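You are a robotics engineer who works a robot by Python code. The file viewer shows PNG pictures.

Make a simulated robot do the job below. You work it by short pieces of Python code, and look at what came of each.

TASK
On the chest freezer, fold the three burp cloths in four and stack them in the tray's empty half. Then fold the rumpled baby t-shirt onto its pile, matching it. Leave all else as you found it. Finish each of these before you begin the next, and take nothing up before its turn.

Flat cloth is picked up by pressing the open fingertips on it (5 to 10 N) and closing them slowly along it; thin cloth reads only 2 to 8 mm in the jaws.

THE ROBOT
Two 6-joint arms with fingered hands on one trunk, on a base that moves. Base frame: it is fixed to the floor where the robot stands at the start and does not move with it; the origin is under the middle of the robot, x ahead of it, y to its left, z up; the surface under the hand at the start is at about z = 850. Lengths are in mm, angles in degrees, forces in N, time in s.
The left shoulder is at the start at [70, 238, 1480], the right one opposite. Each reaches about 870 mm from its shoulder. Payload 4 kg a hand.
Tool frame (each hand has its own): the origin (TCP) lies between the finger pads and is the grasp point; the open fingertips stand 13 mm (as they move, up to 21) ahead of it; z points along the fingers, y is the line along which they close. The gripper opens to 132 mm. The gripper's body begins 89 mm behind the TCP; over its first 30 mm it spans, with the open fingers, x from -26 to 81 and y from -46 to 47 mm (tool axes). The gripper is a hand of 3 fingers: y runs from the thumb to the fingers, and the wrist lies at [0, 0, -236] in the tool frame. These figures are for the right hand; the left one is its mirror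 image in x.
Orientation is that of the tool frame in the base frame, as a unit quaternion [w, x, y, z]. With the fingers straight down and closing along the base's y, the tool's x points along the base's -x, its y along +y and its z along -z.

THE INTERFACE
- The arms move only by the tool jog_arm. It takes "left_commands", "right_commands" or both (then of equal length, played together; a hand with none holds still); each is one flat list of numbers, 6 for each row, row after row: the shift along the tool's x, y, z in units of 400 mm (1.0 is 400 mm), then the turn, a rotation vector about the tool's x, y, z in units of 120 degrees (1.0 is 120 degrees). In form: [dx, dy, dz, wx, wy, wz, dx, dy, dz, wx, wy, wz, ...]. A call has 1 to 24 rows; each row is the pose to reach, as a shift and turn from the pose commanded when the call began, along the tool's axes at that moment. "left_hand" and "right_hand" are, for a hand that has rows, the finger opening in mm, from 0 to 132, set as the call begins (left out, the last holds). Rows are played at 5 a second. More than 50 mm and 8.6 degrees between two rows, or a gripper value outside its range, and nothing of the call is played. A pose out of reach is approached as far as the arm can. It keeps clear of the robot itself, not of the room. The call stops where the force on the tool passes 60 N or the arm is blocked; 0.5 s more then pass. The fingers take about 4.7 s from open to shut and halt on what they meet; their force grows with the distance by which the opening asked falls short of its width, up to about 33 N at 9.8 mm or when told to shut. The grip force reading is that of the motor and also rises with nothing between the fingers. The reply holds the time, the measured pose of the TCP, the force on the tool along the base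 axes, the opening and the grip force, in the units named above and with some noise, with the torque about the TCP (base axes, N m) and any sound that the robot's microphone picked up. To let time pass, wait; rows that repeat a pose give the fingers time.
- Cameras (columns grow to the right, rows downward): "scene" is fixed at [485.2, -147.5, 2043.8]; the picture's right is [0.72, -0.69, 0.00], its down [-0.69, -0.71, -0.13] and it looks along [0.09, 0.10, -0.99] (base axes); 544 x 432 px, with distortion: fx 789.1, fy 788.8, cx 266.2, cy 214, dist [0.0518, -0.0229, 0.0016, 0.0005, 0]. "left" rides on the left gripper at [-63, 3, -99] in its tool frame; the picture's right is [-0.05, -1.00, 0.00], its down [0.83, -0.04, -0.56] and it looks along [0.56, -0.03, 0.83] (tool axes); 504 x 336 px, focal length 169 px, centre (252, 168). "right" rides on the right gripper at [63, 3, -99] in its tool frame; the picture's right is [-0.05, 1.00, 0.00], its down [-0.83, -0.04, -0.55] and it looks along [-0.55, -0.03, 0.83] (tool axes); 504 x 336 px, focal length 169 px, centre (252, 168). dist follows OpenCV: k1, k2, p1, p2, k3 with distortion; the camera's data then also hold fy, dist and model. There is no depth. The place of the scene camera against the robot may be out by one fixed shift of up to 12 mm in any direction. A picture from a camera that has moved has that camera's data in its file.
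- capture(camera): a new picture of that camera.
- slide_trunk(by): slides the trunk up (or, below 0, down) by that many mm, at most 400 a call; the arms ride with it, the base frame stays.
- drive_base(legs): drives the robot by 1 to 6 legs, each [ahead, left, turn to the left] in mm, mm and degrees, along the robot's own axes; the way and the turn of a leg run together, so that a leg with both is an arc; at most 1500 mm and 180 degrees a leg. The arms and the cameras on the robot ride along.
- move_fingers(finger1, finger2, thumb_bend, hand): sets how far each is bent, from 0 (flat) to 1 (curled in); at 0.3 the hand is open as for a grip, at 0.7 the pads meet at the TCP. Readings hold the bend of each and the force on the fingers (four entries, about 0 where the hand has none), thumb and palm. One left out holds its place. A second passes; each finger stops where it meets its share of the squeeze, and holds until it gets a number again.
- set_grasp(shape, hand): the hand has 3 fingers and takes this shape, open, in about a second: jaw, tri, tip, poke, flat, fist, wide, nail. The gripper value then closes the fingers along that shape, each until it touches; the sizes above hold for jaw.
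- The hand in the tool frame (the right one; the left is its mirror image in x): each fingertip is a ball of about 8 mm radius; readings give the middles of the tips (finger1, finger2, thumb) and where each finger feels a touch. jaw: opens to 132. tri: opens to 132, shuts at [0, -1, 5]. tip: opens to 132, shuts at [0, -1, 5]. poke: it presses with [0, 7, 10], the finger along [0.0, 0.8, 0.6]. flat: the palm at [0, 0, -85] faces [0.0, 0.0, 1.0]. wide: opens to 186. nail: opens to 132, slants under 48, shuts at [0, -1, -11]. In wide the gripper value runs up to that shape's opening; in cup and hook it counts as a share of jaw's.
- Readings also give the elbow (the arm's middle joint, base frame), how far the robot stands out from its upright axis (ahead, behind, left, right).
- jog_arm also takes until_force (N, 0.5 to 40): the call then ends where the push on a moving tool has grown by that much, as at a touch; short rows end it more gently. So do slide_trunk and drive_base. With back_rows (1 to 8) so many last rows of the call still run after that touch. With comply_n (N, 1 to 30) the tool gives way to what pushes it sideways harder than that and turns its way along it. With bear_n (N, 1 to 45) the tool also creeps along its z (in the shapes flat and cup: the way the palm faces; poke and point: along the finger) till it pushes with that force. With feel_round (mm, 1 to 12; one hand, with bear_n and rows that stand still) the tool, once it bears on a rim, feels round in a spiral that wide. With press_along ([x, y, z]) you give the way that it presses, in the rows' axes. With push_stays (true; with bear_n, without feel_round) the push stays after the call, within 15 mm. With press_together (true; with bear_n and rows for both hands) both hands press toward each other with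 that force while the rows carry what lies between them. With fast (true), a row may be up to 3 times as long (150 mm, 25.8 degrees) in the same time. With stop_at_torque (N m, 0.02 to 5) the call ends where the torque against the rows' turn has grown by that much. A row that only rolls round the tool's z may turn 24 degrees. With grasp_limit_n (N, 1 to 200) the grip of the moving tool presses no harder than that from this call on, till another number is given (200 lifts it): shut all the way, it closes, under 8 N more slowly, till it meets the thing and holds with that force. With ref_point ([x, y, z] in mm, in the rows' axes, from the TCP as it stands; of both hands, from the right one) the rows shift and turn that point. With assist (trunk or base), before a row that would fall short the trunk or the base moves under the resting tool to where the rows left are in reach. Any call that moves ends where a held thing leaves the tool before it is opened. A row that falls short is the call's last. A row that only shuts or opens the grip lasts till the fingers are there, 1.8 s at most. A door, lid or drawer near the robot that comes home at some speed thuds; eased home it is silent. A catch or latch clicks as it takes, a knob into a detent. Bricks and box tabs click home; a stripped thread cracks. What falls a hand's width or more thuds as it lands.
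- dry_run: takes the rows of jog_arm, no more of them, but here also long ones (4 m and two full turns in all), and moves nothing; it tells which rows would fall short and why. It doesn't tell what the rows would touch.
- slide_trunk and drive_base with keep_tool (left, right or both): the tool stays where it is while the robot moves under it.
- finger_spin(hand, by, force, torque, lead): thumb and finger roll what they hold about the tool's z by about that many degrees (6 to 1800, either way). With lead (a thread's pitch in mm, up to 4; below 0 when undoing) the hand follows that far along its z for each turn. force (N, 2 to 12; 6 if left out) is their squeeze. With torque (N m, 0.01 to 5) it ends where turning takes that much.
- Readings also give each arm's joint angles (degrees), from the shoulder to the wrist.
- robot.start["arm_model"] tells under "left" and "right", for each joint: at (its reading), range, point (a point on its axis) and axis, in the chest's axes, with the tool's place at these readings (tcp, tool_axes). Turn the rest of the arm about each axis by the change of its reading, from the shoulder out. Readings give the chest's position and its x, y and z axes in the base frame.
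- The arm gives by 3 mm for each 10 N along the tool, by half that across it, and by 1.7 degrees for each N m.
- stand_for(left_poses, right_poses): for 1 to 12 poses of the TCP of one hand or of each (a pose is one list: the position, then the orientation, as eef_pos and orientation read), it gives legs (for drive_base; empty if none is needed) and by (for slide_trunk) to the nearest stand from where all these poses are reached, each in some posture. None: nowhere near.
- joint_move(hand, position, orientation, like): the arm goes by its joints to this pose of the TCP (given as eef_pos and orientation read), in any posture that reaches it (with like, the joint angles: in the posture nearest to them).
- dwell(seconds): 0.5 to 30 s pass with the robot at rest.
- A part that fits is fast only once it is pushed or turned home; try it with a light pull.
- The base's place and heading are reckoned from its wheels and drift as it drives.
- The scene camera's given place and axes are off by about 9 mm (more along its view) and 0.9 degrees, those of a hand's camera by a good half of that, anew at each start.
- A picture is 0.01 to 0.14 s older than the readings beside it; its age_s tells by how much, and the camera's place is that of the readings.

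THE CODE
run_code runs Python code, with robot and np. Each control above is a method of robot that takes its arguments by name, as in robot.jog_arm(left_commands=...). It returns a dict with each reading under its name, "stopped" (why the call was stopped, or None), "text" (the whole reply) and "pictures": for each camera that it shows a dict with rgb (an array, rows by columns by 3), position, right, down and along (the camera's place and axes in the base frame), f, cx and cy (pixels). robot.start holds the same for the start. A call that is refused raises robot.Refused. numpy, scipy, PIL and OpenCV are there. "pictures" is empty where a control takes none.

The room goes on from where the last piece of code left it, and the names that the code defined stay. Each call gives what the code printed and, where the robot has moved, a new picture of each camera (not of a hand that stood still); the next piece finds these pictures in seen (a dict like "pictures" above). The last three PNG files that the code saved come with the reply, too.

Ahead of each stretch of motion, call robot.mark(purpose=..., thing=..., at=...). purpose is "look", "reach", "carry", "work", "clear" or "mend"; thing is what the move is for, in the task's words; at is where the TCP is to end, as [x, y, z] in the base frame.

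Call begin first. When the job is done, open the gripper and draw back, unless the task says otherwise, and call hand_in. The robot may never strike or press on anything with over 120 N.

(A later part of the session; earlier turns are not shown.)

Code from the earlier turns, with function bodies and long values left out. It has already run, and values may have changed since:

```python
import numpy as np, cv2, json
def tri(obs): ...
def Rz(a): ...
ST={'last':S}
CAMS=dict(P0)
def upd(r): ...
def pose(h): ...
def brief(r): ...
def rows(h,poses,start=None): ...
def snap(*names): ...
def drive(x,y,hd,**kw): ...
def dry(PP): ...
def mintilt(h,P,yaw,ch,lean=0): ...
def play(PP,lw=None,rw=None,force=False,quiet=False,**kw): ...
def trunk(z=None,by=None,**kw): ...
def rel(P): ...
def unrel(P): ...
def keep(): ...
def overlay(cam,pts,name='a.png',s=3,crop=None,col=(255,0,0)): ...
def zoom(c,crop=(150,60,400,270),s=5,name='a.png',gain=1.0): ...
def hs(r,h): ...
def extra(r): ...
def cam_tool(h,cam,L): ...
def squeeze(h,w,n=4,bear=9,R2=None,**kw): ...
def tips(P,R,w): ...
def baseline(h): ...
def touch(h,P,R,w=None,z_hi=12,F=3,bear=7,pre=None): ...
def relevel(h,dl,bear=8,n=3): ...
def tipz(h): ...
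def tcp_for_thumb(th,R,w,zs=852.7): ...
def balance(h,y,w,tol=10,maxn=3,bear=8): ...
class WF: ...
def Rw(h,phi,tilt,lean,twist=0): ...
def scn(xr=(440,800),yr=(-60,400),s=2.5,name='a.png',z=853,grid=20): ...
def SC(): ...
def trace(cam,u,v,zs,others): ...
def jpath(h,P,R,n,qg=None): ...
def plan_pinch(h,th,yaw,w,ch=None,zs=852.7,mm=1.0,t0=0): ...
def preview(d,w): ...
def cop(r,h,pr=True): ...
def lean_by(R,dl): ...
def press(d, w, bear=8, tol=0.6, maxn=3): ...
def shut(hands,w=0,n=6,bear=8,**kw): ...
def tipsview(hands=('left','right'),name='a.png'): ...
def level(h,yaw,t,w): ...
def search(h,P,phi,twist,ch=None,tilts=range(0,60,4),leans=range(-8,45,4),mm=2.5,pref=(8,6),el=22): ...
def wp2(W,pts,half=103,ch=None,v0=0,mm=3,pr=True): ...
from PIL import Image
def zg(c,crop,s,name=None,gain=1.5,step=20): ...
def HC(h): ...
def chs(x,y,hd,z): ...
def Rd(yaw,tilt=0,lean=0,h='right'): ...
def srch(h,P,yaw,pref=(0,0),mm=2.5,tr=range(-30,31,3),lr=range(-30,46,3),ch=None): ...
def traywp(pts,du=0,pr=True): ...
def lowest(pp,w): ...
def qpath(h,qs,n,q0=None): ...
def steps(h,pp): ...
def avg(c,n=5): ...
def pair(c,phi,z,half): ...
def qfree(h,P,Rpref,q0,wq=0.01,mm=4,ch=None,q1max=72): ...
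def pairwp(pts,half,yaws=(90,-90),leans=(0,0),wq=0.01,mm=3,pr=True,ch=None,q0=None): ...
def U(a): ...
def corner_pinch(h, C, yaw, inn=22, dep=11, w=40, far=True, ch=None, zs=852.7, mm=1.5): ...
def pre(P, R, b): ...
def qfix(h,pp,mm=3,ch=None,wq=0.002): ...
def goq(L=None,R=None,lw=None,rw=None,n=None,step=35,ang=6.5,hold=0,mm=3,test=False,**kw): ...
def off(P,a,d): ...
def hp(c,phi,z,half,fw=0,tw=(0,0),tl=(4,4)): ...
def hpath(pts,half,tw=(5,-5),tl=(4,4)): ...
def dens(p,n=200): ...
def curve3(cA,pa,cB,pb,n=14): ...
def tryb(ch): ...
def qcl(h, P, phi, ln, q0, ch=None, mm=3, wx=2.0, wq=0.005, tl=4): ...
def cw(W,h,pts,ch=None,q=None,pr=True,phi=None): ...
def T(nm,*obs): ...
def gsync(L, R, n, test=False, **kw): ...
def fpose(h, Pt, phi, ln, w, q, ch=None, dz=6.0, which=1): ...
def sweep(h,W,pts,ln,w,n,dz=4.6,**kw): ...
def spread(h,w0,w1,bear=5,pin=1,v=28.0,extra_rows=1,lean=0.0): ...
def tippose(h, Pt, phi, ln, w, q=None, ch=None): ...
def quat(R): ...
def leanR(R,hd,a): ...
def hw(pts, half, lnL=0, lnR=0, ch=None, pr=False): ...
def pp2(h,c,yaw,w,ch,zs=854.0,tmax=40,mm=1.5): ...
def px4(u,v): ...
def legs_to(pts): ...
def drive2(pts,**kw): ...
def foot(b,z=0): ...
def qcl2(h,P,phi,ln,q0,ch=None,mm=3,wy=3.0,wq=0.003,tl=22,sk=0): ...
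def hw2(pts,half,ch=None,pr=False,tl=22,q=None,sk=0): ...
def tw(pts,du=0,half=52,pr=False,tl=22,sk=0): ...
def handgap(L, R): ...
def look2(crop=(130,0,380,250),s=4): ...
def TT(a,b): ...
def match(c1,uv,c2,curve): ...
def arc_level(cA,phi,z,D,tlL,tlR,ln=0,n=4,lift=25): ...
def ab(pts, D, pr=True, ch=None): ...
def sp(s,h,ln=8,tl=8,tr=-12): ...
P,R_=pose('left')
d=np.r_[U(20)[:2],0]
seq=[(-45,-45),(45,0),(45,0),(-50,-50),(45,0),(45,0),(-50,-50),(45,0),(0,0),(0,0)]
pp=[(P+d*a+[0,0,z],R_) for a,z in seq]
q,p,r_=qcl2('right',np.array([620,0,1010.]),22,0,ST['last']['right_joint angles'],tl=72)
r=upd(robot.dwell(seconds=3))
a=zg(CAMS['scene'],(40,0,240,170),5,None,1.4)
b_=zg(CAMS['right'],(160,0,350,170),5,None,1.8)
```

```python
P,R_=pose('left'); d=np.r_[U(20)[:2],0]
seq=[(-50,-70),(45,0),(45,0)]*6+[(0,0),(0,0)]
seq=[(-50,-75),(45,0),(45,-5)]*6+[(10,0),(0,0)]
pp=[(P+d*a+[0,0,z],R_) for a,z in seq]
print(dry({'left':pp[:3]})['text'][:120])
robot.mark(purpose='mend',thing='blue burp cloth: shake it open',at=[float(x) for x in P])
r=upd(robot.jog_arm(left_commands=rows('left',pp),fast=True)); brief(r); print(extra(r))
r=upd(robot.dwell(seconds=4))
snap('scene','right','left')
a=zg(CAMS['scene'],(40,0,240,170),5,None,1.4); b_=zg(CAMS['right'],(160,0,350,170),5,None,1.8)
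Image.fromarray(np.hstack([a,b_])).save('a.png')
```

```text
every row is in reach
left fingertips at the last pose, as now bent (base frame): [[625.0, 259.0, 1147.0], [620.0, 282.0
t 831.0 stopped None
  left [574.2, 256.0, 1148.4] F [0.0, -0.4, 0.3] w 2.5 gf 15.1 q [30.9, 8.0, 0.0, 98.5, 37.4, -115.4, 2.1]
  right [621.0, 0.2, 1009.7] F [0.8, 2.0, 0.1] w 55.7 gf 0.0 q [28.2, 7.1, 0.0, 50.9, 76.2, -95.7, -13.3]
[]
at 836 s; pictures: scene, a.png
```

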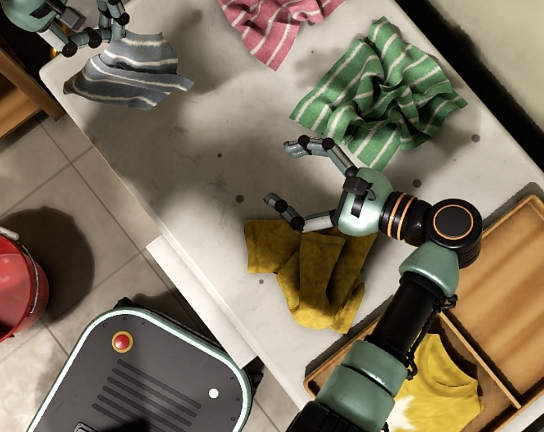

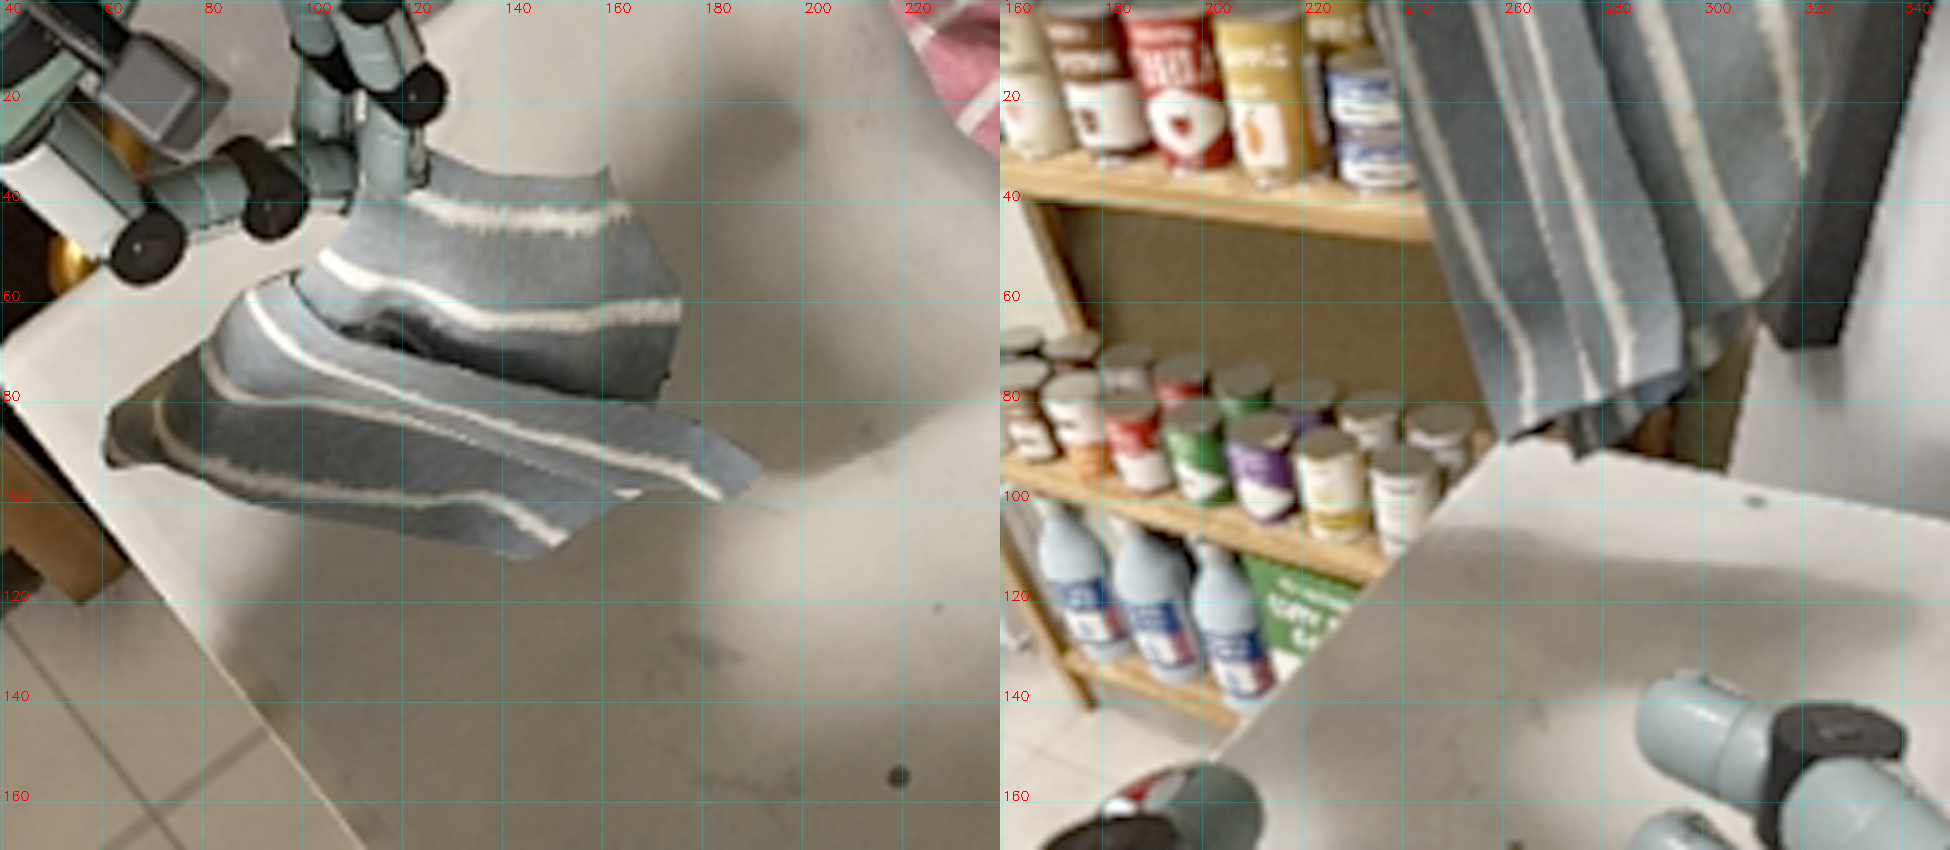

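```python
avg('scene',3);avg('right',3)
pts={}
for nm,a,b in [('corner',(191.5,94),(295.5,73.5)),('s9 end',(183,99),(284.5,75)),('s8 end',(166,98.5),(278,78.5)),('s7 end',(152,108),(264.5,83.5)),('tube end',(144,111.5),(260,87.5)),('inner s2 end',(175.5,62),(310,58))]:
    p,e=tri([(SC(),*a),(HC('right'),*b)]); pts[nm]=p; print(nm,p.round(),np.round(e,1))
print('free edge',[match(SC(),uv,HC('right'),[(295.5,73),(293,55),(288,38),(281,20),(275,0)]) for uv in [(183,86),(170,80),(150,76)]])
print('s9',[match(SC(),uv,HC('right'),[(284.5,75),(283,62),(276,42),(269,18),(265,0)]) for uv in [(175,94),(160,90),(140,84)]])
print('s7',[match(SC(),uv,HC('right'),[(264.5,83),(263,70),(255,52),(246,30),(240,10)]) for uv in [(140,100),(120,100)]])
a=zg(CAMS['scene'],(110,40,210,130),9,None,1.4,10); b_=zg(CAMS['right'],(230,10,330,100),9,None,1.8,10)
Image.fromarray(np.hstack([a,b_])).save('a.png')
```

```text
corner [ 614.  165. 1000.] [4.2 4.2]
s9 end [601. 169. 995.] [3.1 3.1]
s8 end [586. 191. 979.] [3.6 3.6]
s7 end [564. 198. 965.] [2.8 2.8]
tube end [553. 206. 953.] [2.9 2.9]
inner s2 end [ 627.  211. 1003.] [1.9 1.9]
free edge [(array([ 605.,  171., 1031.]), 0.1), (array([ 598.,  188., 1033.]), 0.0), (array([ 581.,  203., 1054.]), 0.0)]
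s9 [(array([ 591.,  171., 1028.]), 0.0), (array([ 578.,  184., 1044.]), 0.0), (array([ 564.,  201., 1063.]), 0.6)]
s7 [(array([554., 208., 994.]), 0.1), (array([ 533.,  215., 1029.]), 0.0)]
at 837 s; pictures: a.png
```

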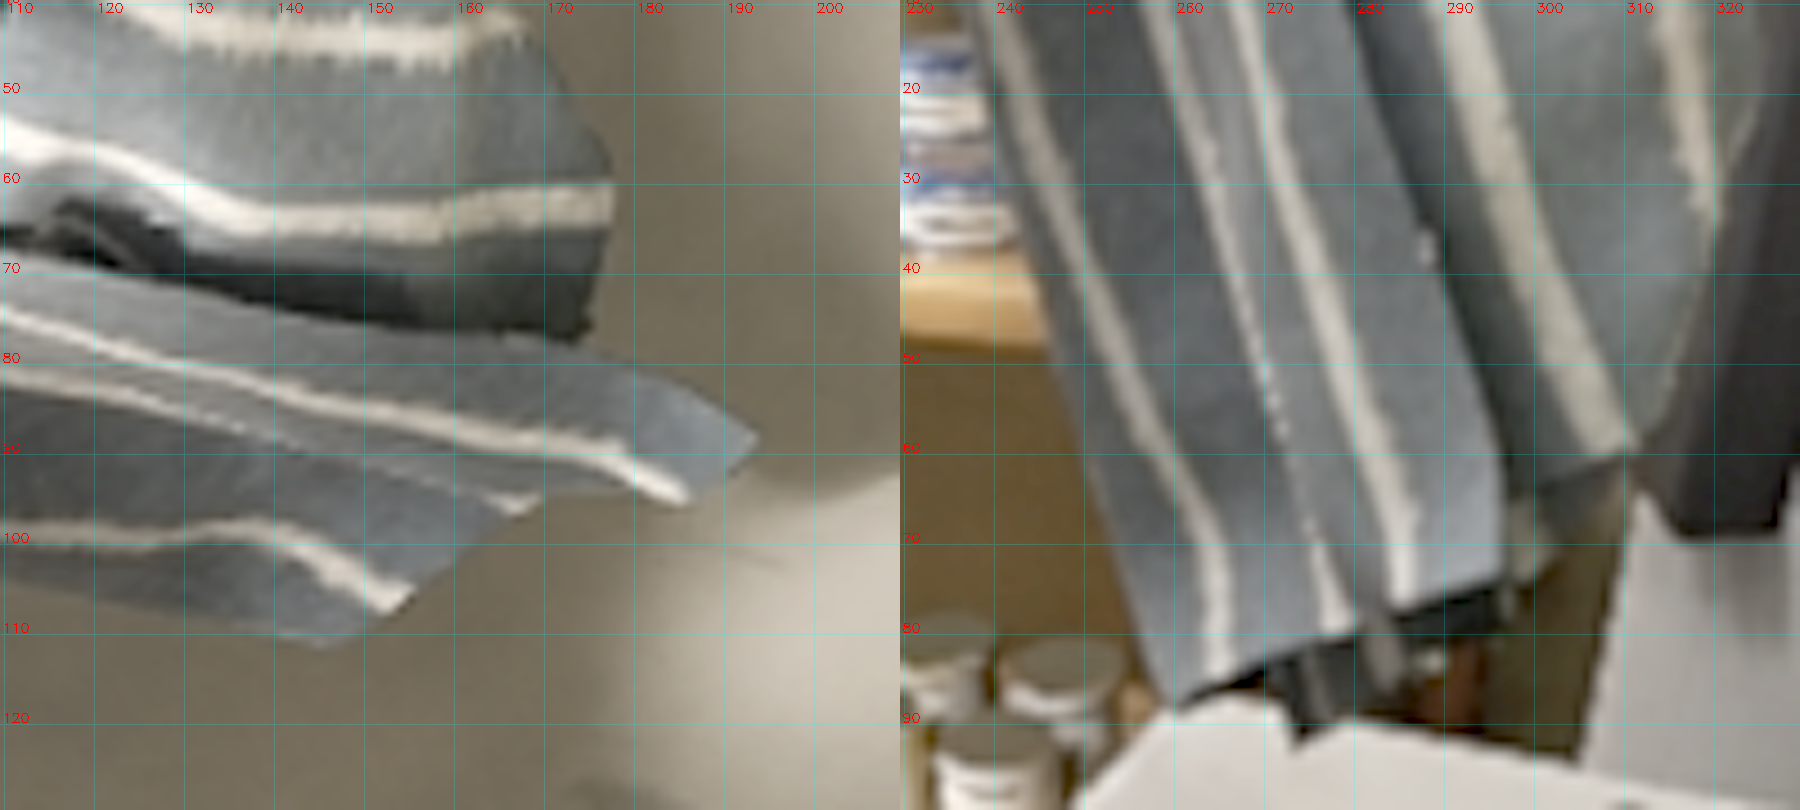

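```python
G=np.array([596,181,1012.])
q,p,RG=qcl2('right',G,17,0,ST['last']['right_joint angles'],tl=72); print(q.round(),RG[:,2].round(2))
robot.mark(purpose='mend',thing='blue burp cloth: peel the cuff by its corner',at=[float(x) for x in G])
goq(R=[(G-RG[:,2]*70,RG),(G,RG)],rw=50)
snap('scene','right')
a=zg(CAMS['scene'],(110,40,230,160),7,None,1.4,10); b_=zg(CAMS['right'],(190,80,310,200),7,None,1.8,10).copy()
Image.fromarray(np.hstack([a,b_])).save('a.png')
```

```text
[ 34. -11.   0.  39.  66. -78. -11.] [-0.29  0.91 -0.3 ]
NOTE ["right joints allow a turn about the tool's z of: [180.0, -160.0]"]
t 839.4 stopped None
  left [573.6, 256.4, 1148.4] F [0.1, 0.0, 0.1] w 2.5 gf 14.9 q [30.8, 8.0, 0.0, 98.5, 37.4, -115.4, 2.1]
  right [596.1, 181.7, 1011.6] F [1.0, 2.0, 0.3] w 50.4 gf 0.1 q [33.3, -11.1, 0.0, 41.2, 65.2, -78.0, -10.4]
at 839 s; pictures: scene, right, a.png
```

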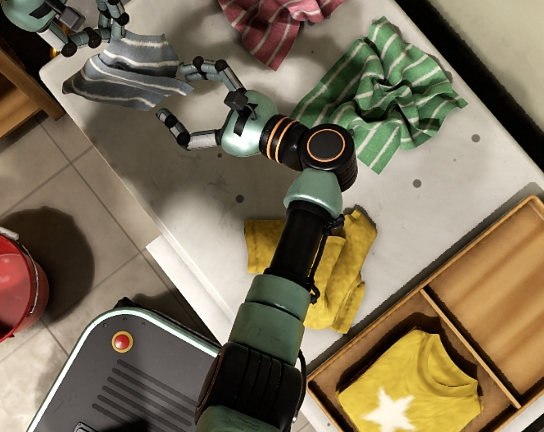

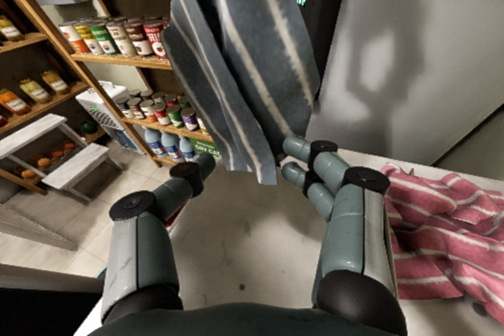

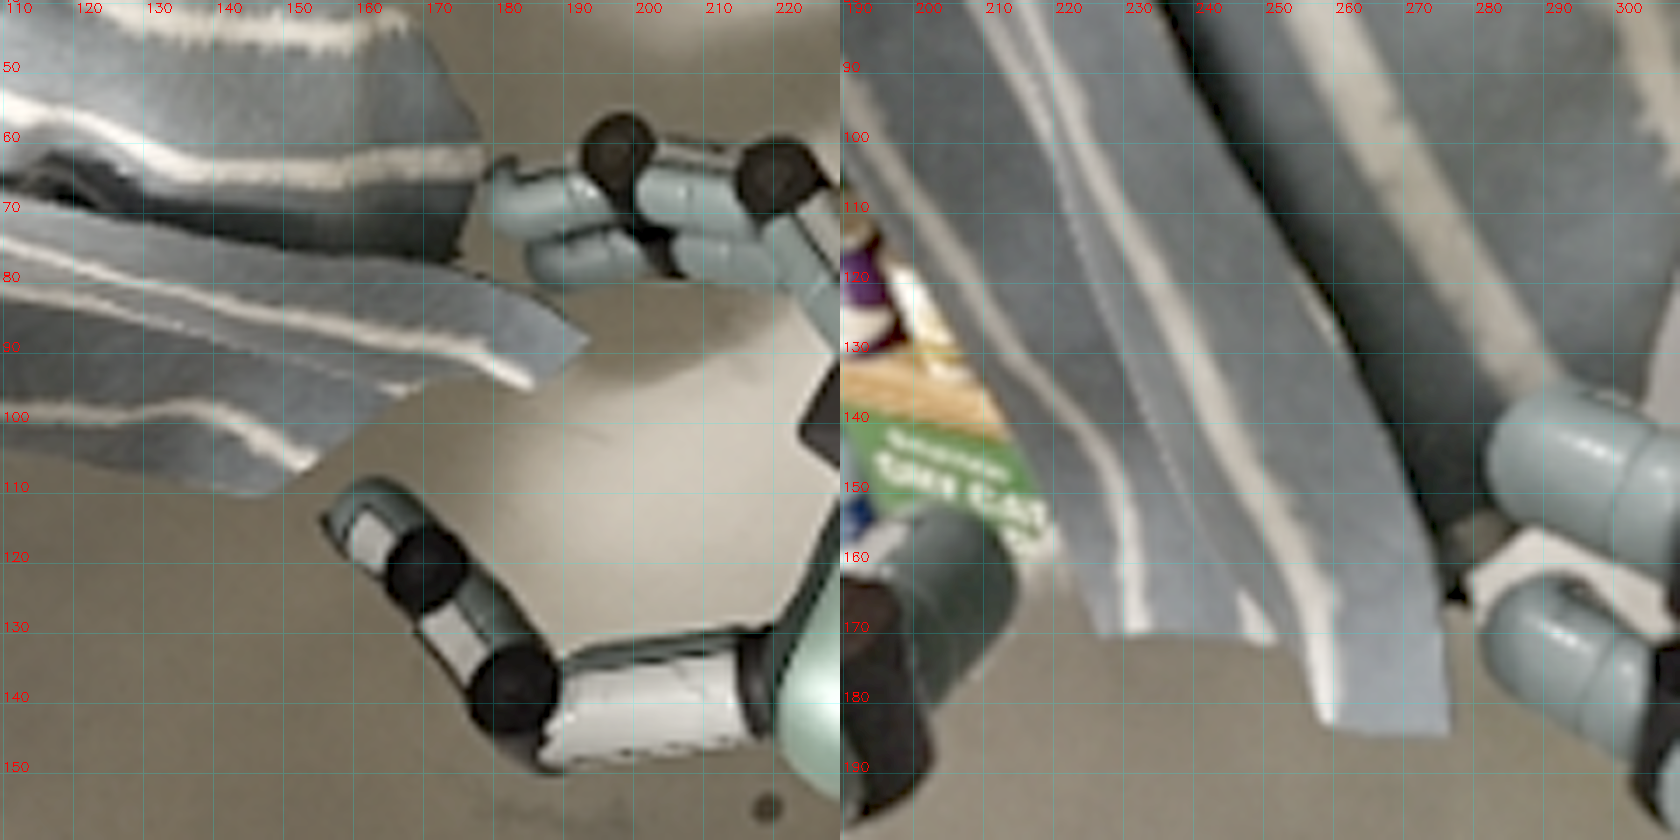

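```python
P,R_=pose('right')
pp=[(P+R_[:,2]*5*min(1,(i+1)/2),R_) for i in range(9)]
r=upd(robot.jog_arm(right_commands=rows('right',pp),right_hand=0.0,grasp_limit_n=10)); brief(r)
Rp=[]; q=ST['last']['right_joint angles']
for P_ in [(560,120,985),(510,125,935)]:
    q,p,r_=qcl2('right',np.array(P_,float),17,0,q,tl=65); Rp.append((p,r_)); print(p.round(),q.round(),np.linalg.norm(p-pose('left')[0]).round())
robot.mark(purpose='mend',thing='blue burp cloth: peel the cuff by its corner',at=[510,125,935])
goq(R=Rp,step=20)
snap('scene','right','left')
a=zg(CAMS['scene'],(40,0,260,220),4,None,1.4,20); b_=zg(CAMS['right'],(140,0,360,220),4,None,1.8,20).copy()
Image.fromarray(np.hstack([a,b_])).save('a.png')
```

```text
t 841.7 stopped None
  left [573.6, 256.3, 1148.5] F [0.3, 0.1, 0.2] w 2.5 gf 15.1 q [30.8, 8.0, 0.0, 98.5, 37.4, -115.4, 2.1]
  right [594.7, 186.5, 1010.7] F [0.6, 1.7, 0.5] w 0.0 gf 0.0 q [33.7, -11.5, 0.0, 40.1, 65.1, -77.4, -10.8]
[560. 120. 985.] [ 22.  -8.   0.  57.  61. -85.  -0.] 213.0
[510. 125. 935.] [ 24.  -8.   0.  40.  66. -84.   3.] 259.0
NOTE ["right joints allow a turn about the tool's z of: [160.0, -170.0]"]
t 844.2 stopped None
  left [573.7, 256.2, 1148.4] F [0.2, 0.0, 0.0] w 2.5 gf 14.8 q [30.9, 8.0, 0.0, 98.4, 37.4, -115.4, 2.1]
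  right [510.3, 124.8, 935.4] F [1.0, 2.4, 1.1] w 0.0 gf 10.4 q [22.6, -8.3, 0.0, 42.9, 65.9, -84.8, 4.3]
at 845 s; pictures: scene, right, a.png
```

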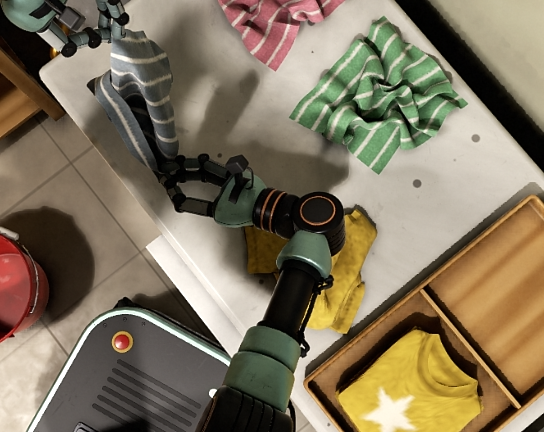

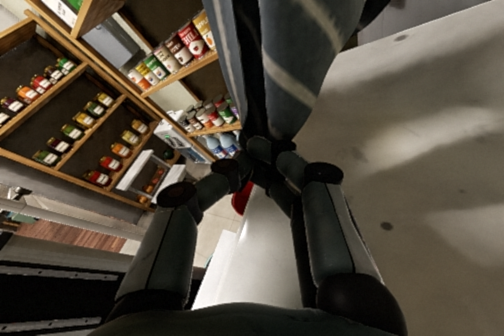

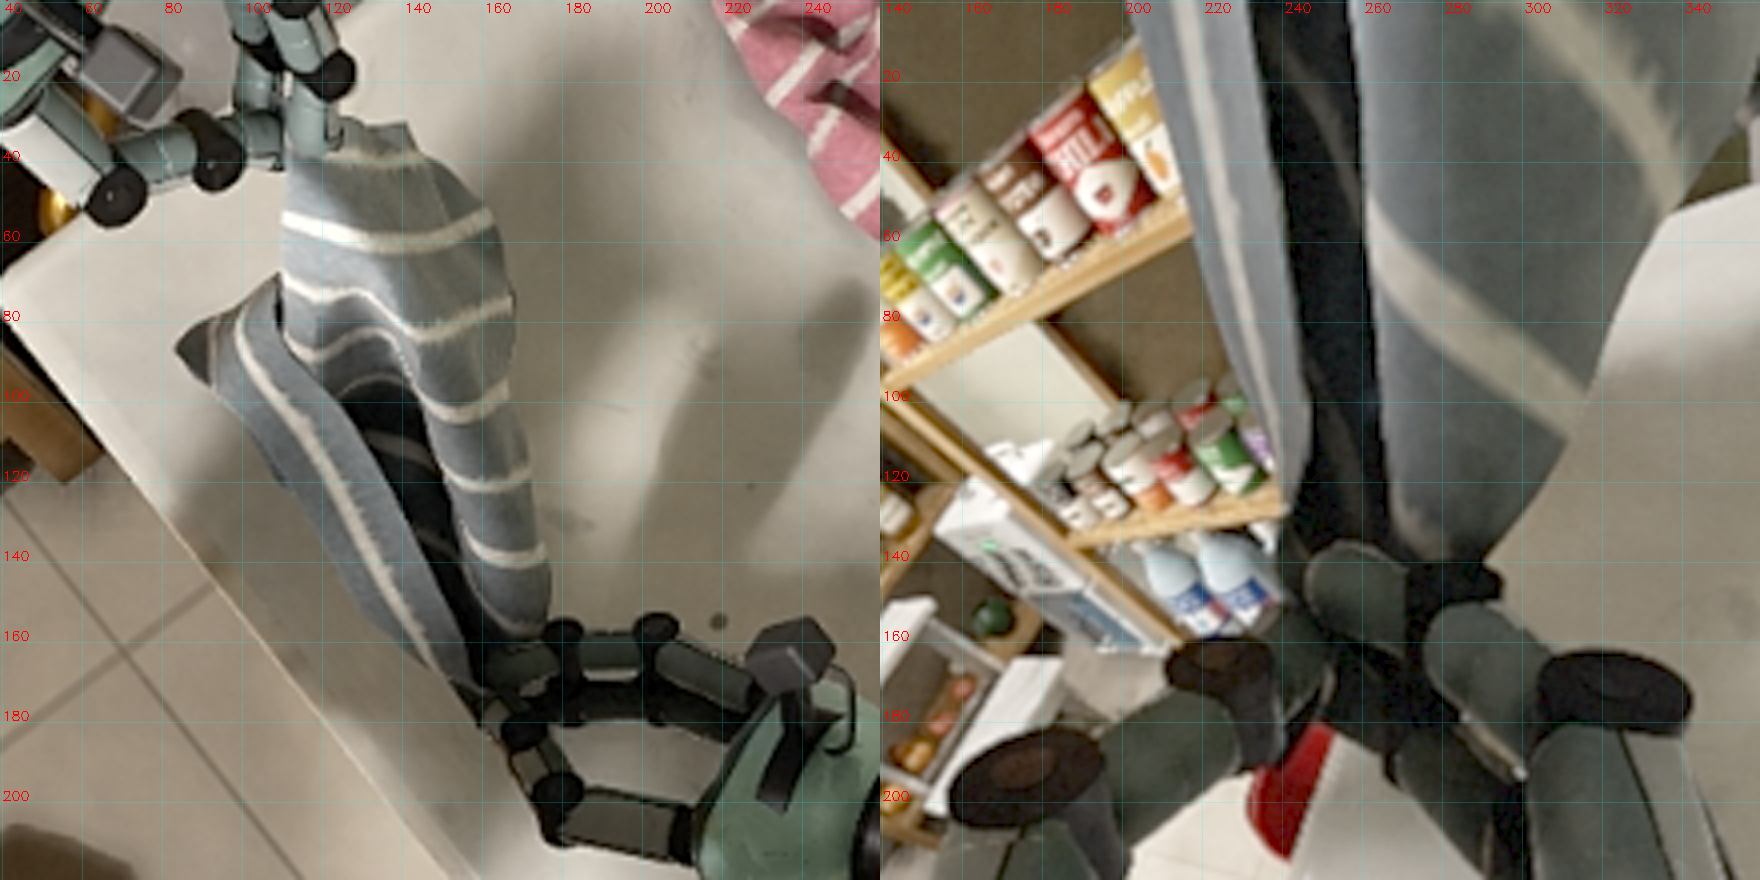

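```python
q=np.array(ST['last']['left_joint angles']); Lp=[]
for x,y,z,phi,tl,ln in [(590,255,1150,50,20,15),(605,250,1150,95,0,25)]:
    q,p,r_=qcl2('left',np.array([x,y,z],float),phi,ln,q,tl=tl); Lp.append((p,r_)); print(p.round(),q.round(),(Rz(-phi)@r_[:,2]).round(2),r_[:,2].round(2),np.linalg.norm(p-pose('right')[0]).round())
robot.mark(purpose='mend',thing='blue burp cloth: unwrap the cuff',at=[605,250,1150])
goq(L=Lp)
snap('scene','right','left')
a=zg(CAMS['scene'],(40,0,260,220),4,None,1.4,20); b_=zg(CAMS['left'],(140,0,360,220),4,None,1.8,20).copy()
Image.fromarray(np.hstack([a,b_])).save('a.png')
```

```text
[ 590.  255. 1150.] [  26.   -7.    0.  108.    2. -110.   33.] [ 0.24 -0.34 -0.91] [ 0.42 -0.04 -0.91] 263.0
[ 605.  251. 1150.] [  31.  -10.    0.  101.   -4. -112.   79.] [-0.03 -0.34 -0.94] [ 0.35 -0.   -0.94] 266.0
left dev max 2 end 0 (np.float64(2.5), np.float64(7.2))
NOTE ["left joints allow a turn about the tool's z of: [250.0, -90.0]"]
t 849.0 stopped None
  left [605.8, 249.8, 1149.7] F [0.2, -0.1, -0.1] w 2.3 gf 15.6 q [30.4, -10.6, 0.0, 101.8, -5.0, -112.5, 78.2]
  right [510.0, 124.4, 935.1] F [1.2, 1.8, 0.8] w 0.0 gf 10.3 q [22.6, -8.4, 0.0, 43.0, 65.8, -84.8, 4.3]
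at 849 s; pictures: scene, left, a.png
```

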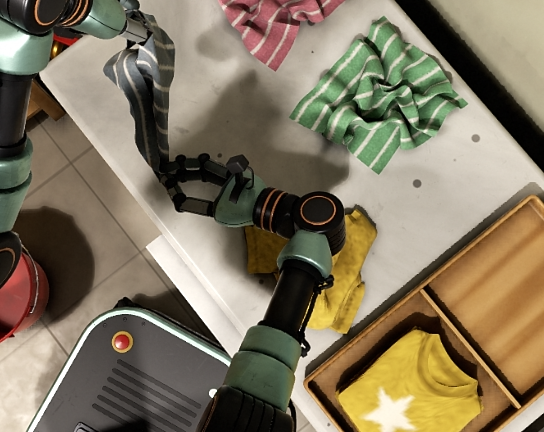

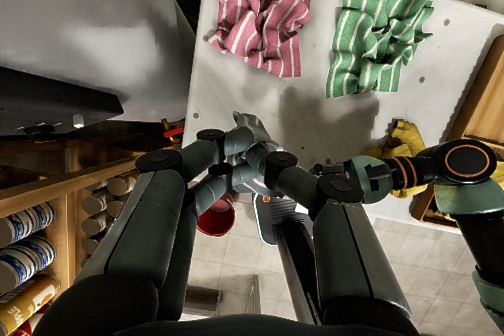

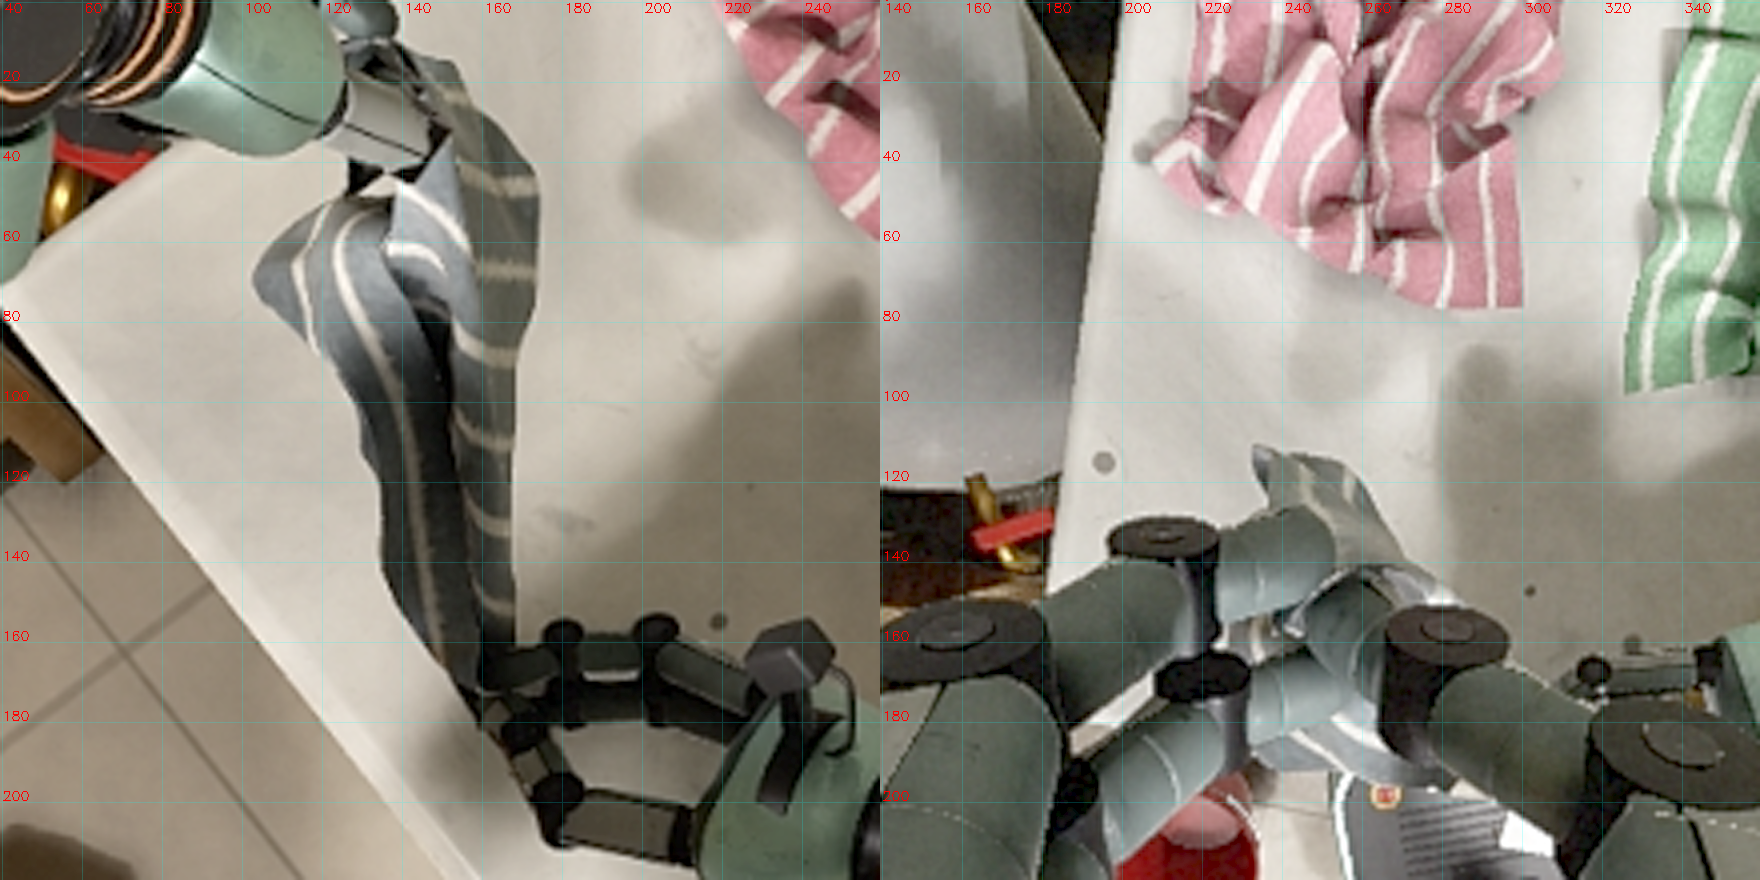

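```python
ql=np.array(ST['last']['left_joint angles']); qr=np.array(ST['last']['right_joint angles']); L=[];R=[]
for A,phiA,B_,tr in [((595,280,1130),70,(560,60,985),55),((580,310,1080),50,(600,45,1080),30),((570,285,1015),40,(610,70,1175),20)]:
    ql,p,r_=qcl2('left',np.array(A,float),phiA,5,ql,tl=10); L.append((p,r_))
    qr,p2,r2=qcl2('right',np.array(B_,float),17,0,qr,tl=tr); R.append((p2,r2))
    print(p.round(),ql.round(),p2.round(),qr.round(),np.linalg.norm(p-p2).round())
robot.mark(purpose='mend',thing='blue burp cloth: turn the cuff over',at=[610,70,1175])
PP=gsync(L,R,18,test=True)
```

```text
[ 595.  280. 1130.] [  30.   -7.    0.   98.   -6. -112.   52.] [560.  60. 985.] [ 14.  -5.   0.  78.  50. -90.   2.] 266.0
[ 580.  310. 1080.] [  30.    2.    0.   90.    8. -110.   35.] [ 600.   45. 1080.] [  28.   -9.    0.   84.   32. -112.   19.] 266.0
[ 570.  285. 1015.] [  24.   -0.    0.   87.    7. -103.   25.] [ 610.   70. 1175.] [  31.  -10.    0.   94.   40. -112.   23.] 271.0
dist [267, 267, 267, 268, 268, 267, 264, 262, 262, 264, 265, 266, 266, 265, 266, 267, 269, 271] (np.float64(13.1), np.float64(5.2)) (np.float64(22.1), np.float64(6.1)) low 1001 915
at 849 s; pictures: none, as the robot has not moved
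```

```python
r=play(PP)
snap('scene','right','left')
a=zg(CAMS['scene'],(40,0,300,220),4,None,1.4,20); b_=zg(CAMS['right'],(140,0,360,220),4,None,1.8,20).copy()
Image.fromarray(np.hstack([a,b_])).save('a.png')
```

```text
NOTE ["left joints allow a turn about the tool's z of: [190.0, -140.0]", "right joints allow a turn about the tool's z of: [150.0, -190.0]"]
t 853.9 stopped None
  left [570.0, 284.9, 1015.5] F [0.2, -0.1, 0.6] w 2.1 gf 15.0 q [23.6, -0.3, 0.0, 88.4, 7.4, -103.3, 24.9]
  right [609.9, 70.1, 1174.1] F [0.2, 1.3, -0.6] w 0.0 gf 9.9 q [30.5, -10.4, 0.0, 94.8, 39.5, -112.7, 23.0]
at 854 s; pictures: scene, right, left, a.png
```

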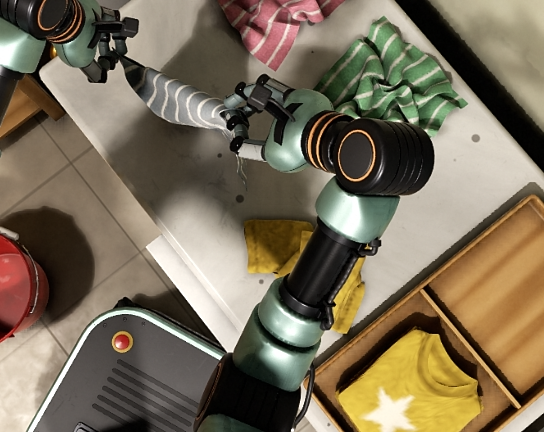

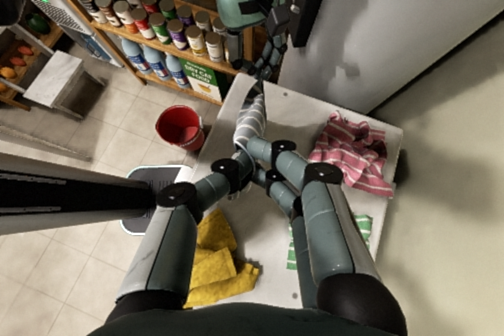

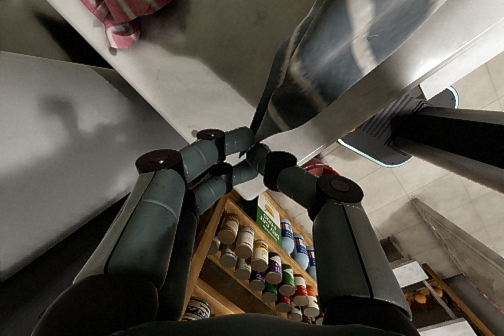

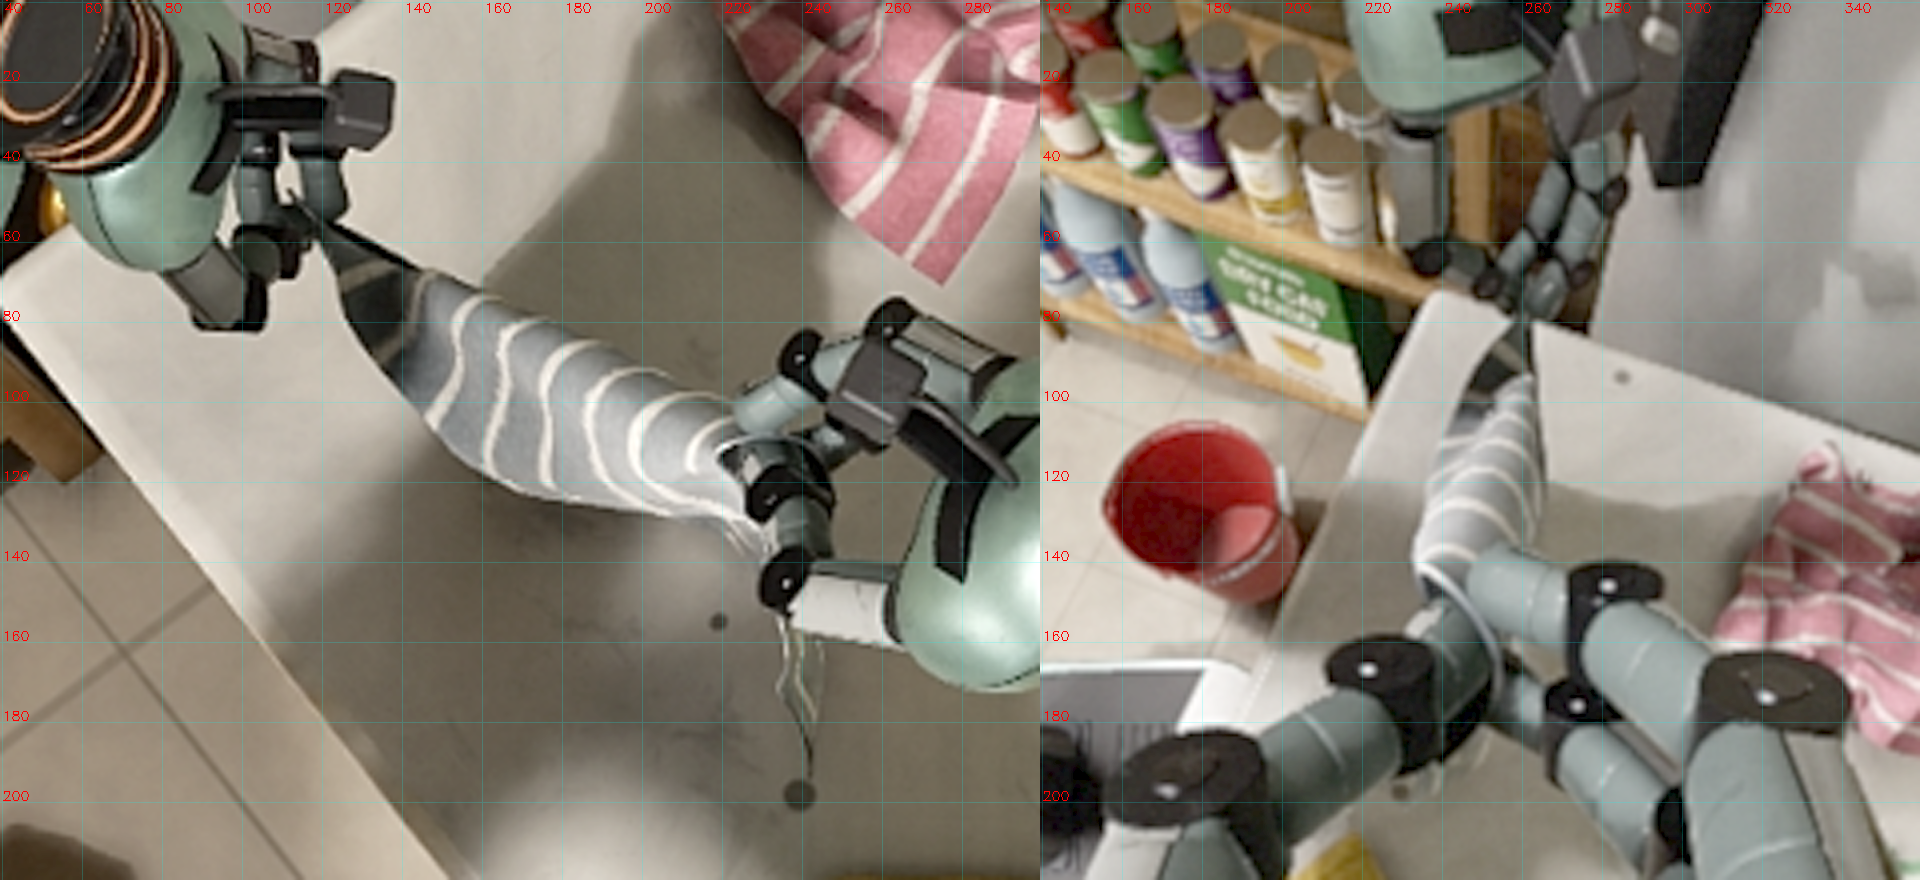

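```python
ql=np.array(ST['last']['left_joint angles']); qr=np.array(ST['last']['right_joint angles']); L=[];R=[]
for A,phiA,B_,tr in [((575,300,1090),45,(605,55,1075),40),((570,265,1160),55,(605,120,960),70)]:
    ql,p,r_=qcl2('left',np.array(A,float),phiA,5,ql,tl=20); L.append((p,r_))
    qr,p2,r2=qcl2('right',np.array(B_,float),17,0,qr,tl=tr); R.append((p2,r2))
    print(p.round(),ql.round(),r_[:,2].round(2),p2.round(),qr.round(),np.linalg.norm(p-p2).round())
robot.mark(purpose='mend',thing='blue burp cloth: hang it from its edge',at=[570,265,1160])
r=gsync(L,R,14)
P,R_=pose('right')
robot.mark(purpose='clear',thing='blue burp cloth corner',at=[630,20,990])
r=upd(robot.jog_arm(right_commands=[0.0]*6*3,right_hand=34.0))
goq(R=[(P-R_[:,2]*105,R_)],rw=56)
r=upd(robot.dwell(seconds=2))
snap('scene','right','left')
a=zg(CAMS['scene'],(40,0,260,200),4,None,1.4,20); b_=zg(CAMS['right'],(140,0,360,200),4,None,1.8,20).copy()
Image.fromarray(np.hstack([a,b_])).save('a.png')
```

```text
[ 575.  300. 1090.] [  26.    8.    0.   96.   24. -107.   35.] [ 0.3  -0.18 -0.94] [ 605.   55. 1075.] [  25.   -8.    0.   85.   36. -106.   16.] 247.0
[ 570.  265. 1160.] [  25.    3.    0.  111.   21. -112.   47.] [ 0.43 -0.16 -0.89] [605. 120. 960.] [ 34.  -5.   0.  33.  68. -78. -21.] 249.0
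dist [265, 259, 254, 250, 247, 247, 248, 248, 248, 247, 246, 247, 248, 249] (np.float64(13.8), np.float64(2.1)) (np.float64(19.6), np.float64(4.3)) low 1009 939
NOTE ["left joints allow a turn about the tool's z of: [220.0, -120.0]", "right joints allow a turn about the tool's z of: [190.0, -150.0]"]
t 858.3 stopped None
  left [570.7, 265.4, 1159.7] F [0.4, 0.4, 0.2] w 1.9 gf 14.4 q [25.0, 3.5, 0.0, 111.5, 21.2, -112.5, 47.5]
  right [605.7, 120.4, 960.7] F [0.9, 1.7, 0.2] w 0.0 gf 10.3 q [32.7, -5.3, 0.0, 36.0, 67.2, -78.5, -19.4]
NOTE ["right joints allow a turn about the tool's z of: [180.0, -160.0]"]
t 861.6 stopped None
  left [570.7, 265.3, 1159.8] F [0.4, 0.2, 0.3] w 1.9 gf 14.9 q [25.0, 3.5, 0.0, 111.5, 21.2, -112.5, 47.5]
  right [633.9, 26.5, 997.4] F [0.6, 1.7, 0.0] w 55.1 gf 0.0 q [27.9, 4.6, 0.0, 51.0, 73.2, -88.7, -12.2]
at 864 s; pictures: scene, right, left, a.png
```

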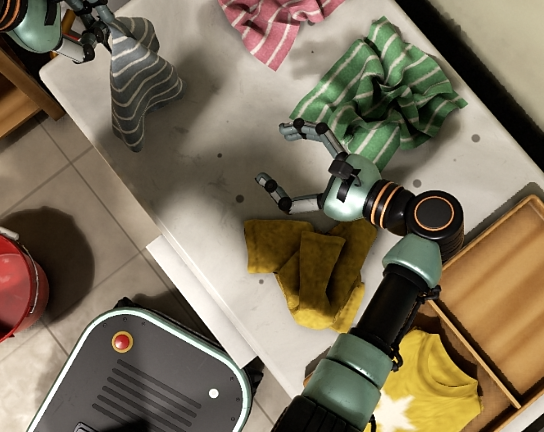

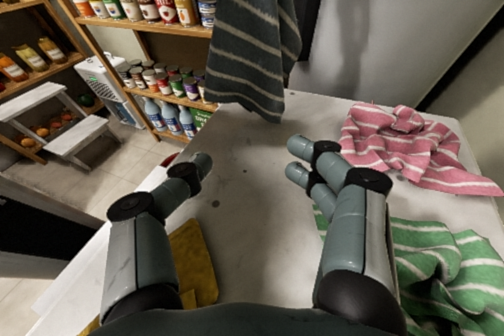

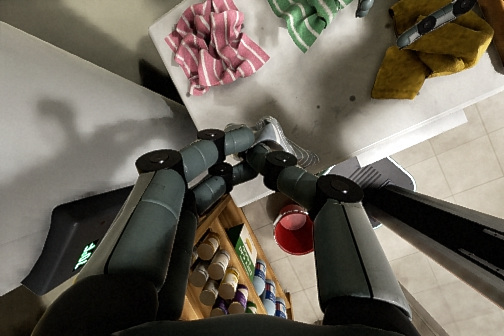

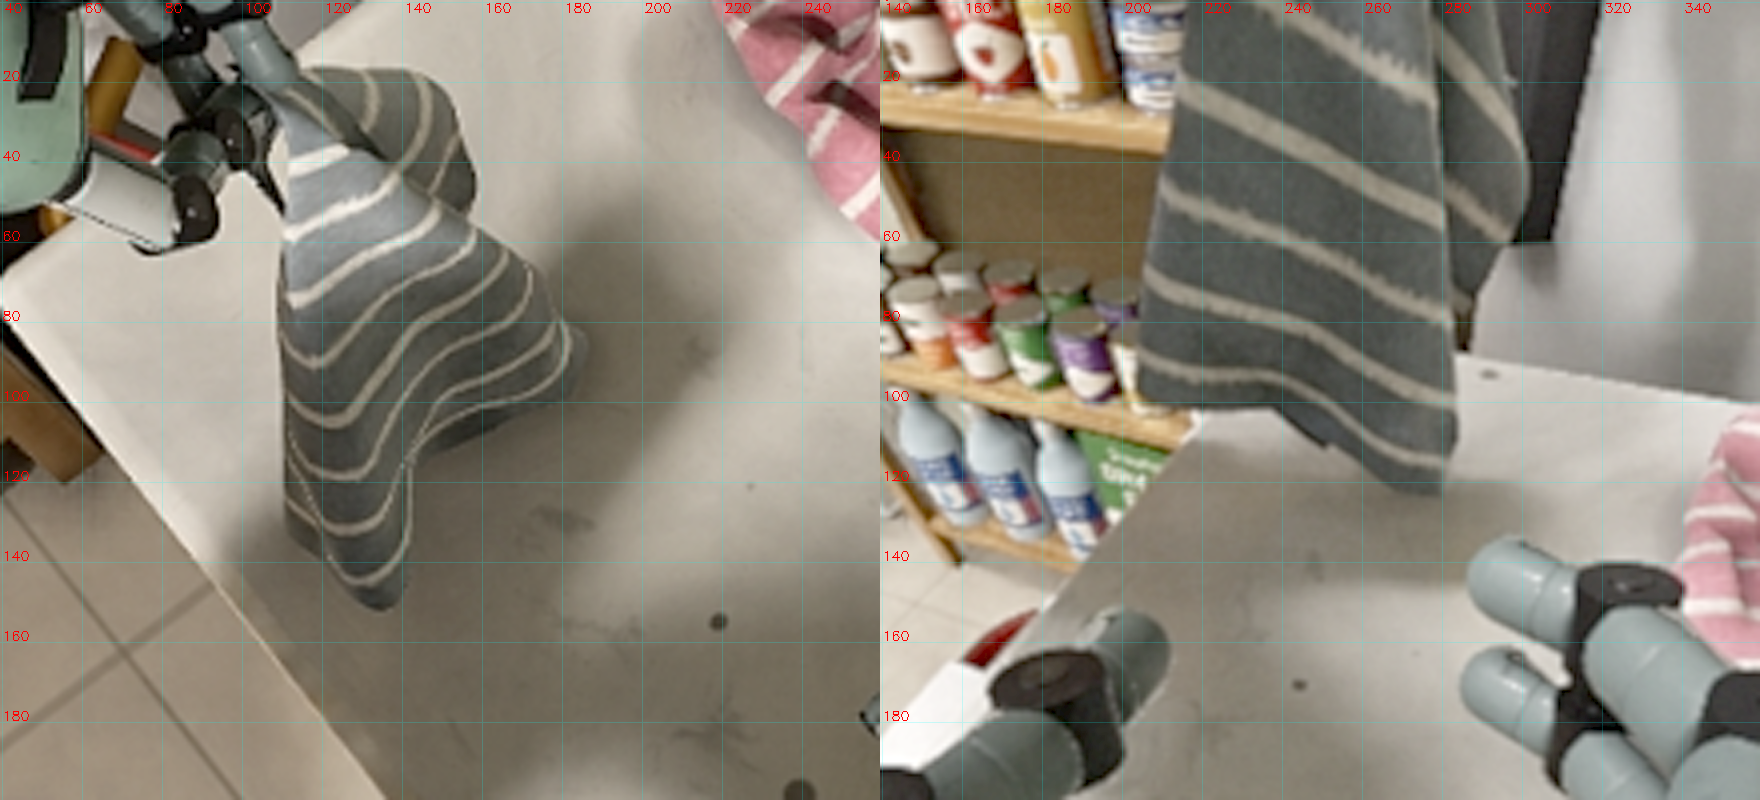

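```python
avg('scene',4);avg('right',4)
PMh=pose('left')[0]
edgeR=[(204,101),(220,102),(237,101),(250,110),(265,121),(280,123),(284,108)]
for uv in [(135,152),(140,146),(142,130),(143,114),(160,108),(180,99),(185,88),(181,81)]:
    p,e=match(SC(),uv,HC('right'),edgeR); print(uv,p,e,np.linalg.norm(p-PMh).round())
a=zg(CAMS['scene'],(90,50,200,160),8,None,1.6,10); b_=zg(CAMS['right'],(190,25,300,135),8,None,2.0,10)
Image.fromarray(np.hstack([a,b_])).save('a.png')
```

```text
(135, 152) [505. 179. 930.] 3.5 254.0
(140, 146) [513. 177. 934.] 0.0 249.0
(142, 130) [532. 196. 923.] 0.2 250.0
(143, 114) [549. 214. 916.] 0.1 250.0
(160, 108) [574. 205. 911.] 0.2 256.0
(180, 99) [606. 199. 895.] 0.1 275.0
(185, 88) [624. 208. 887.] 0.3 284.0
(181, 81) [629. 225. 874.] 0.1 294.0
at 865 s; pictures: a.png
```

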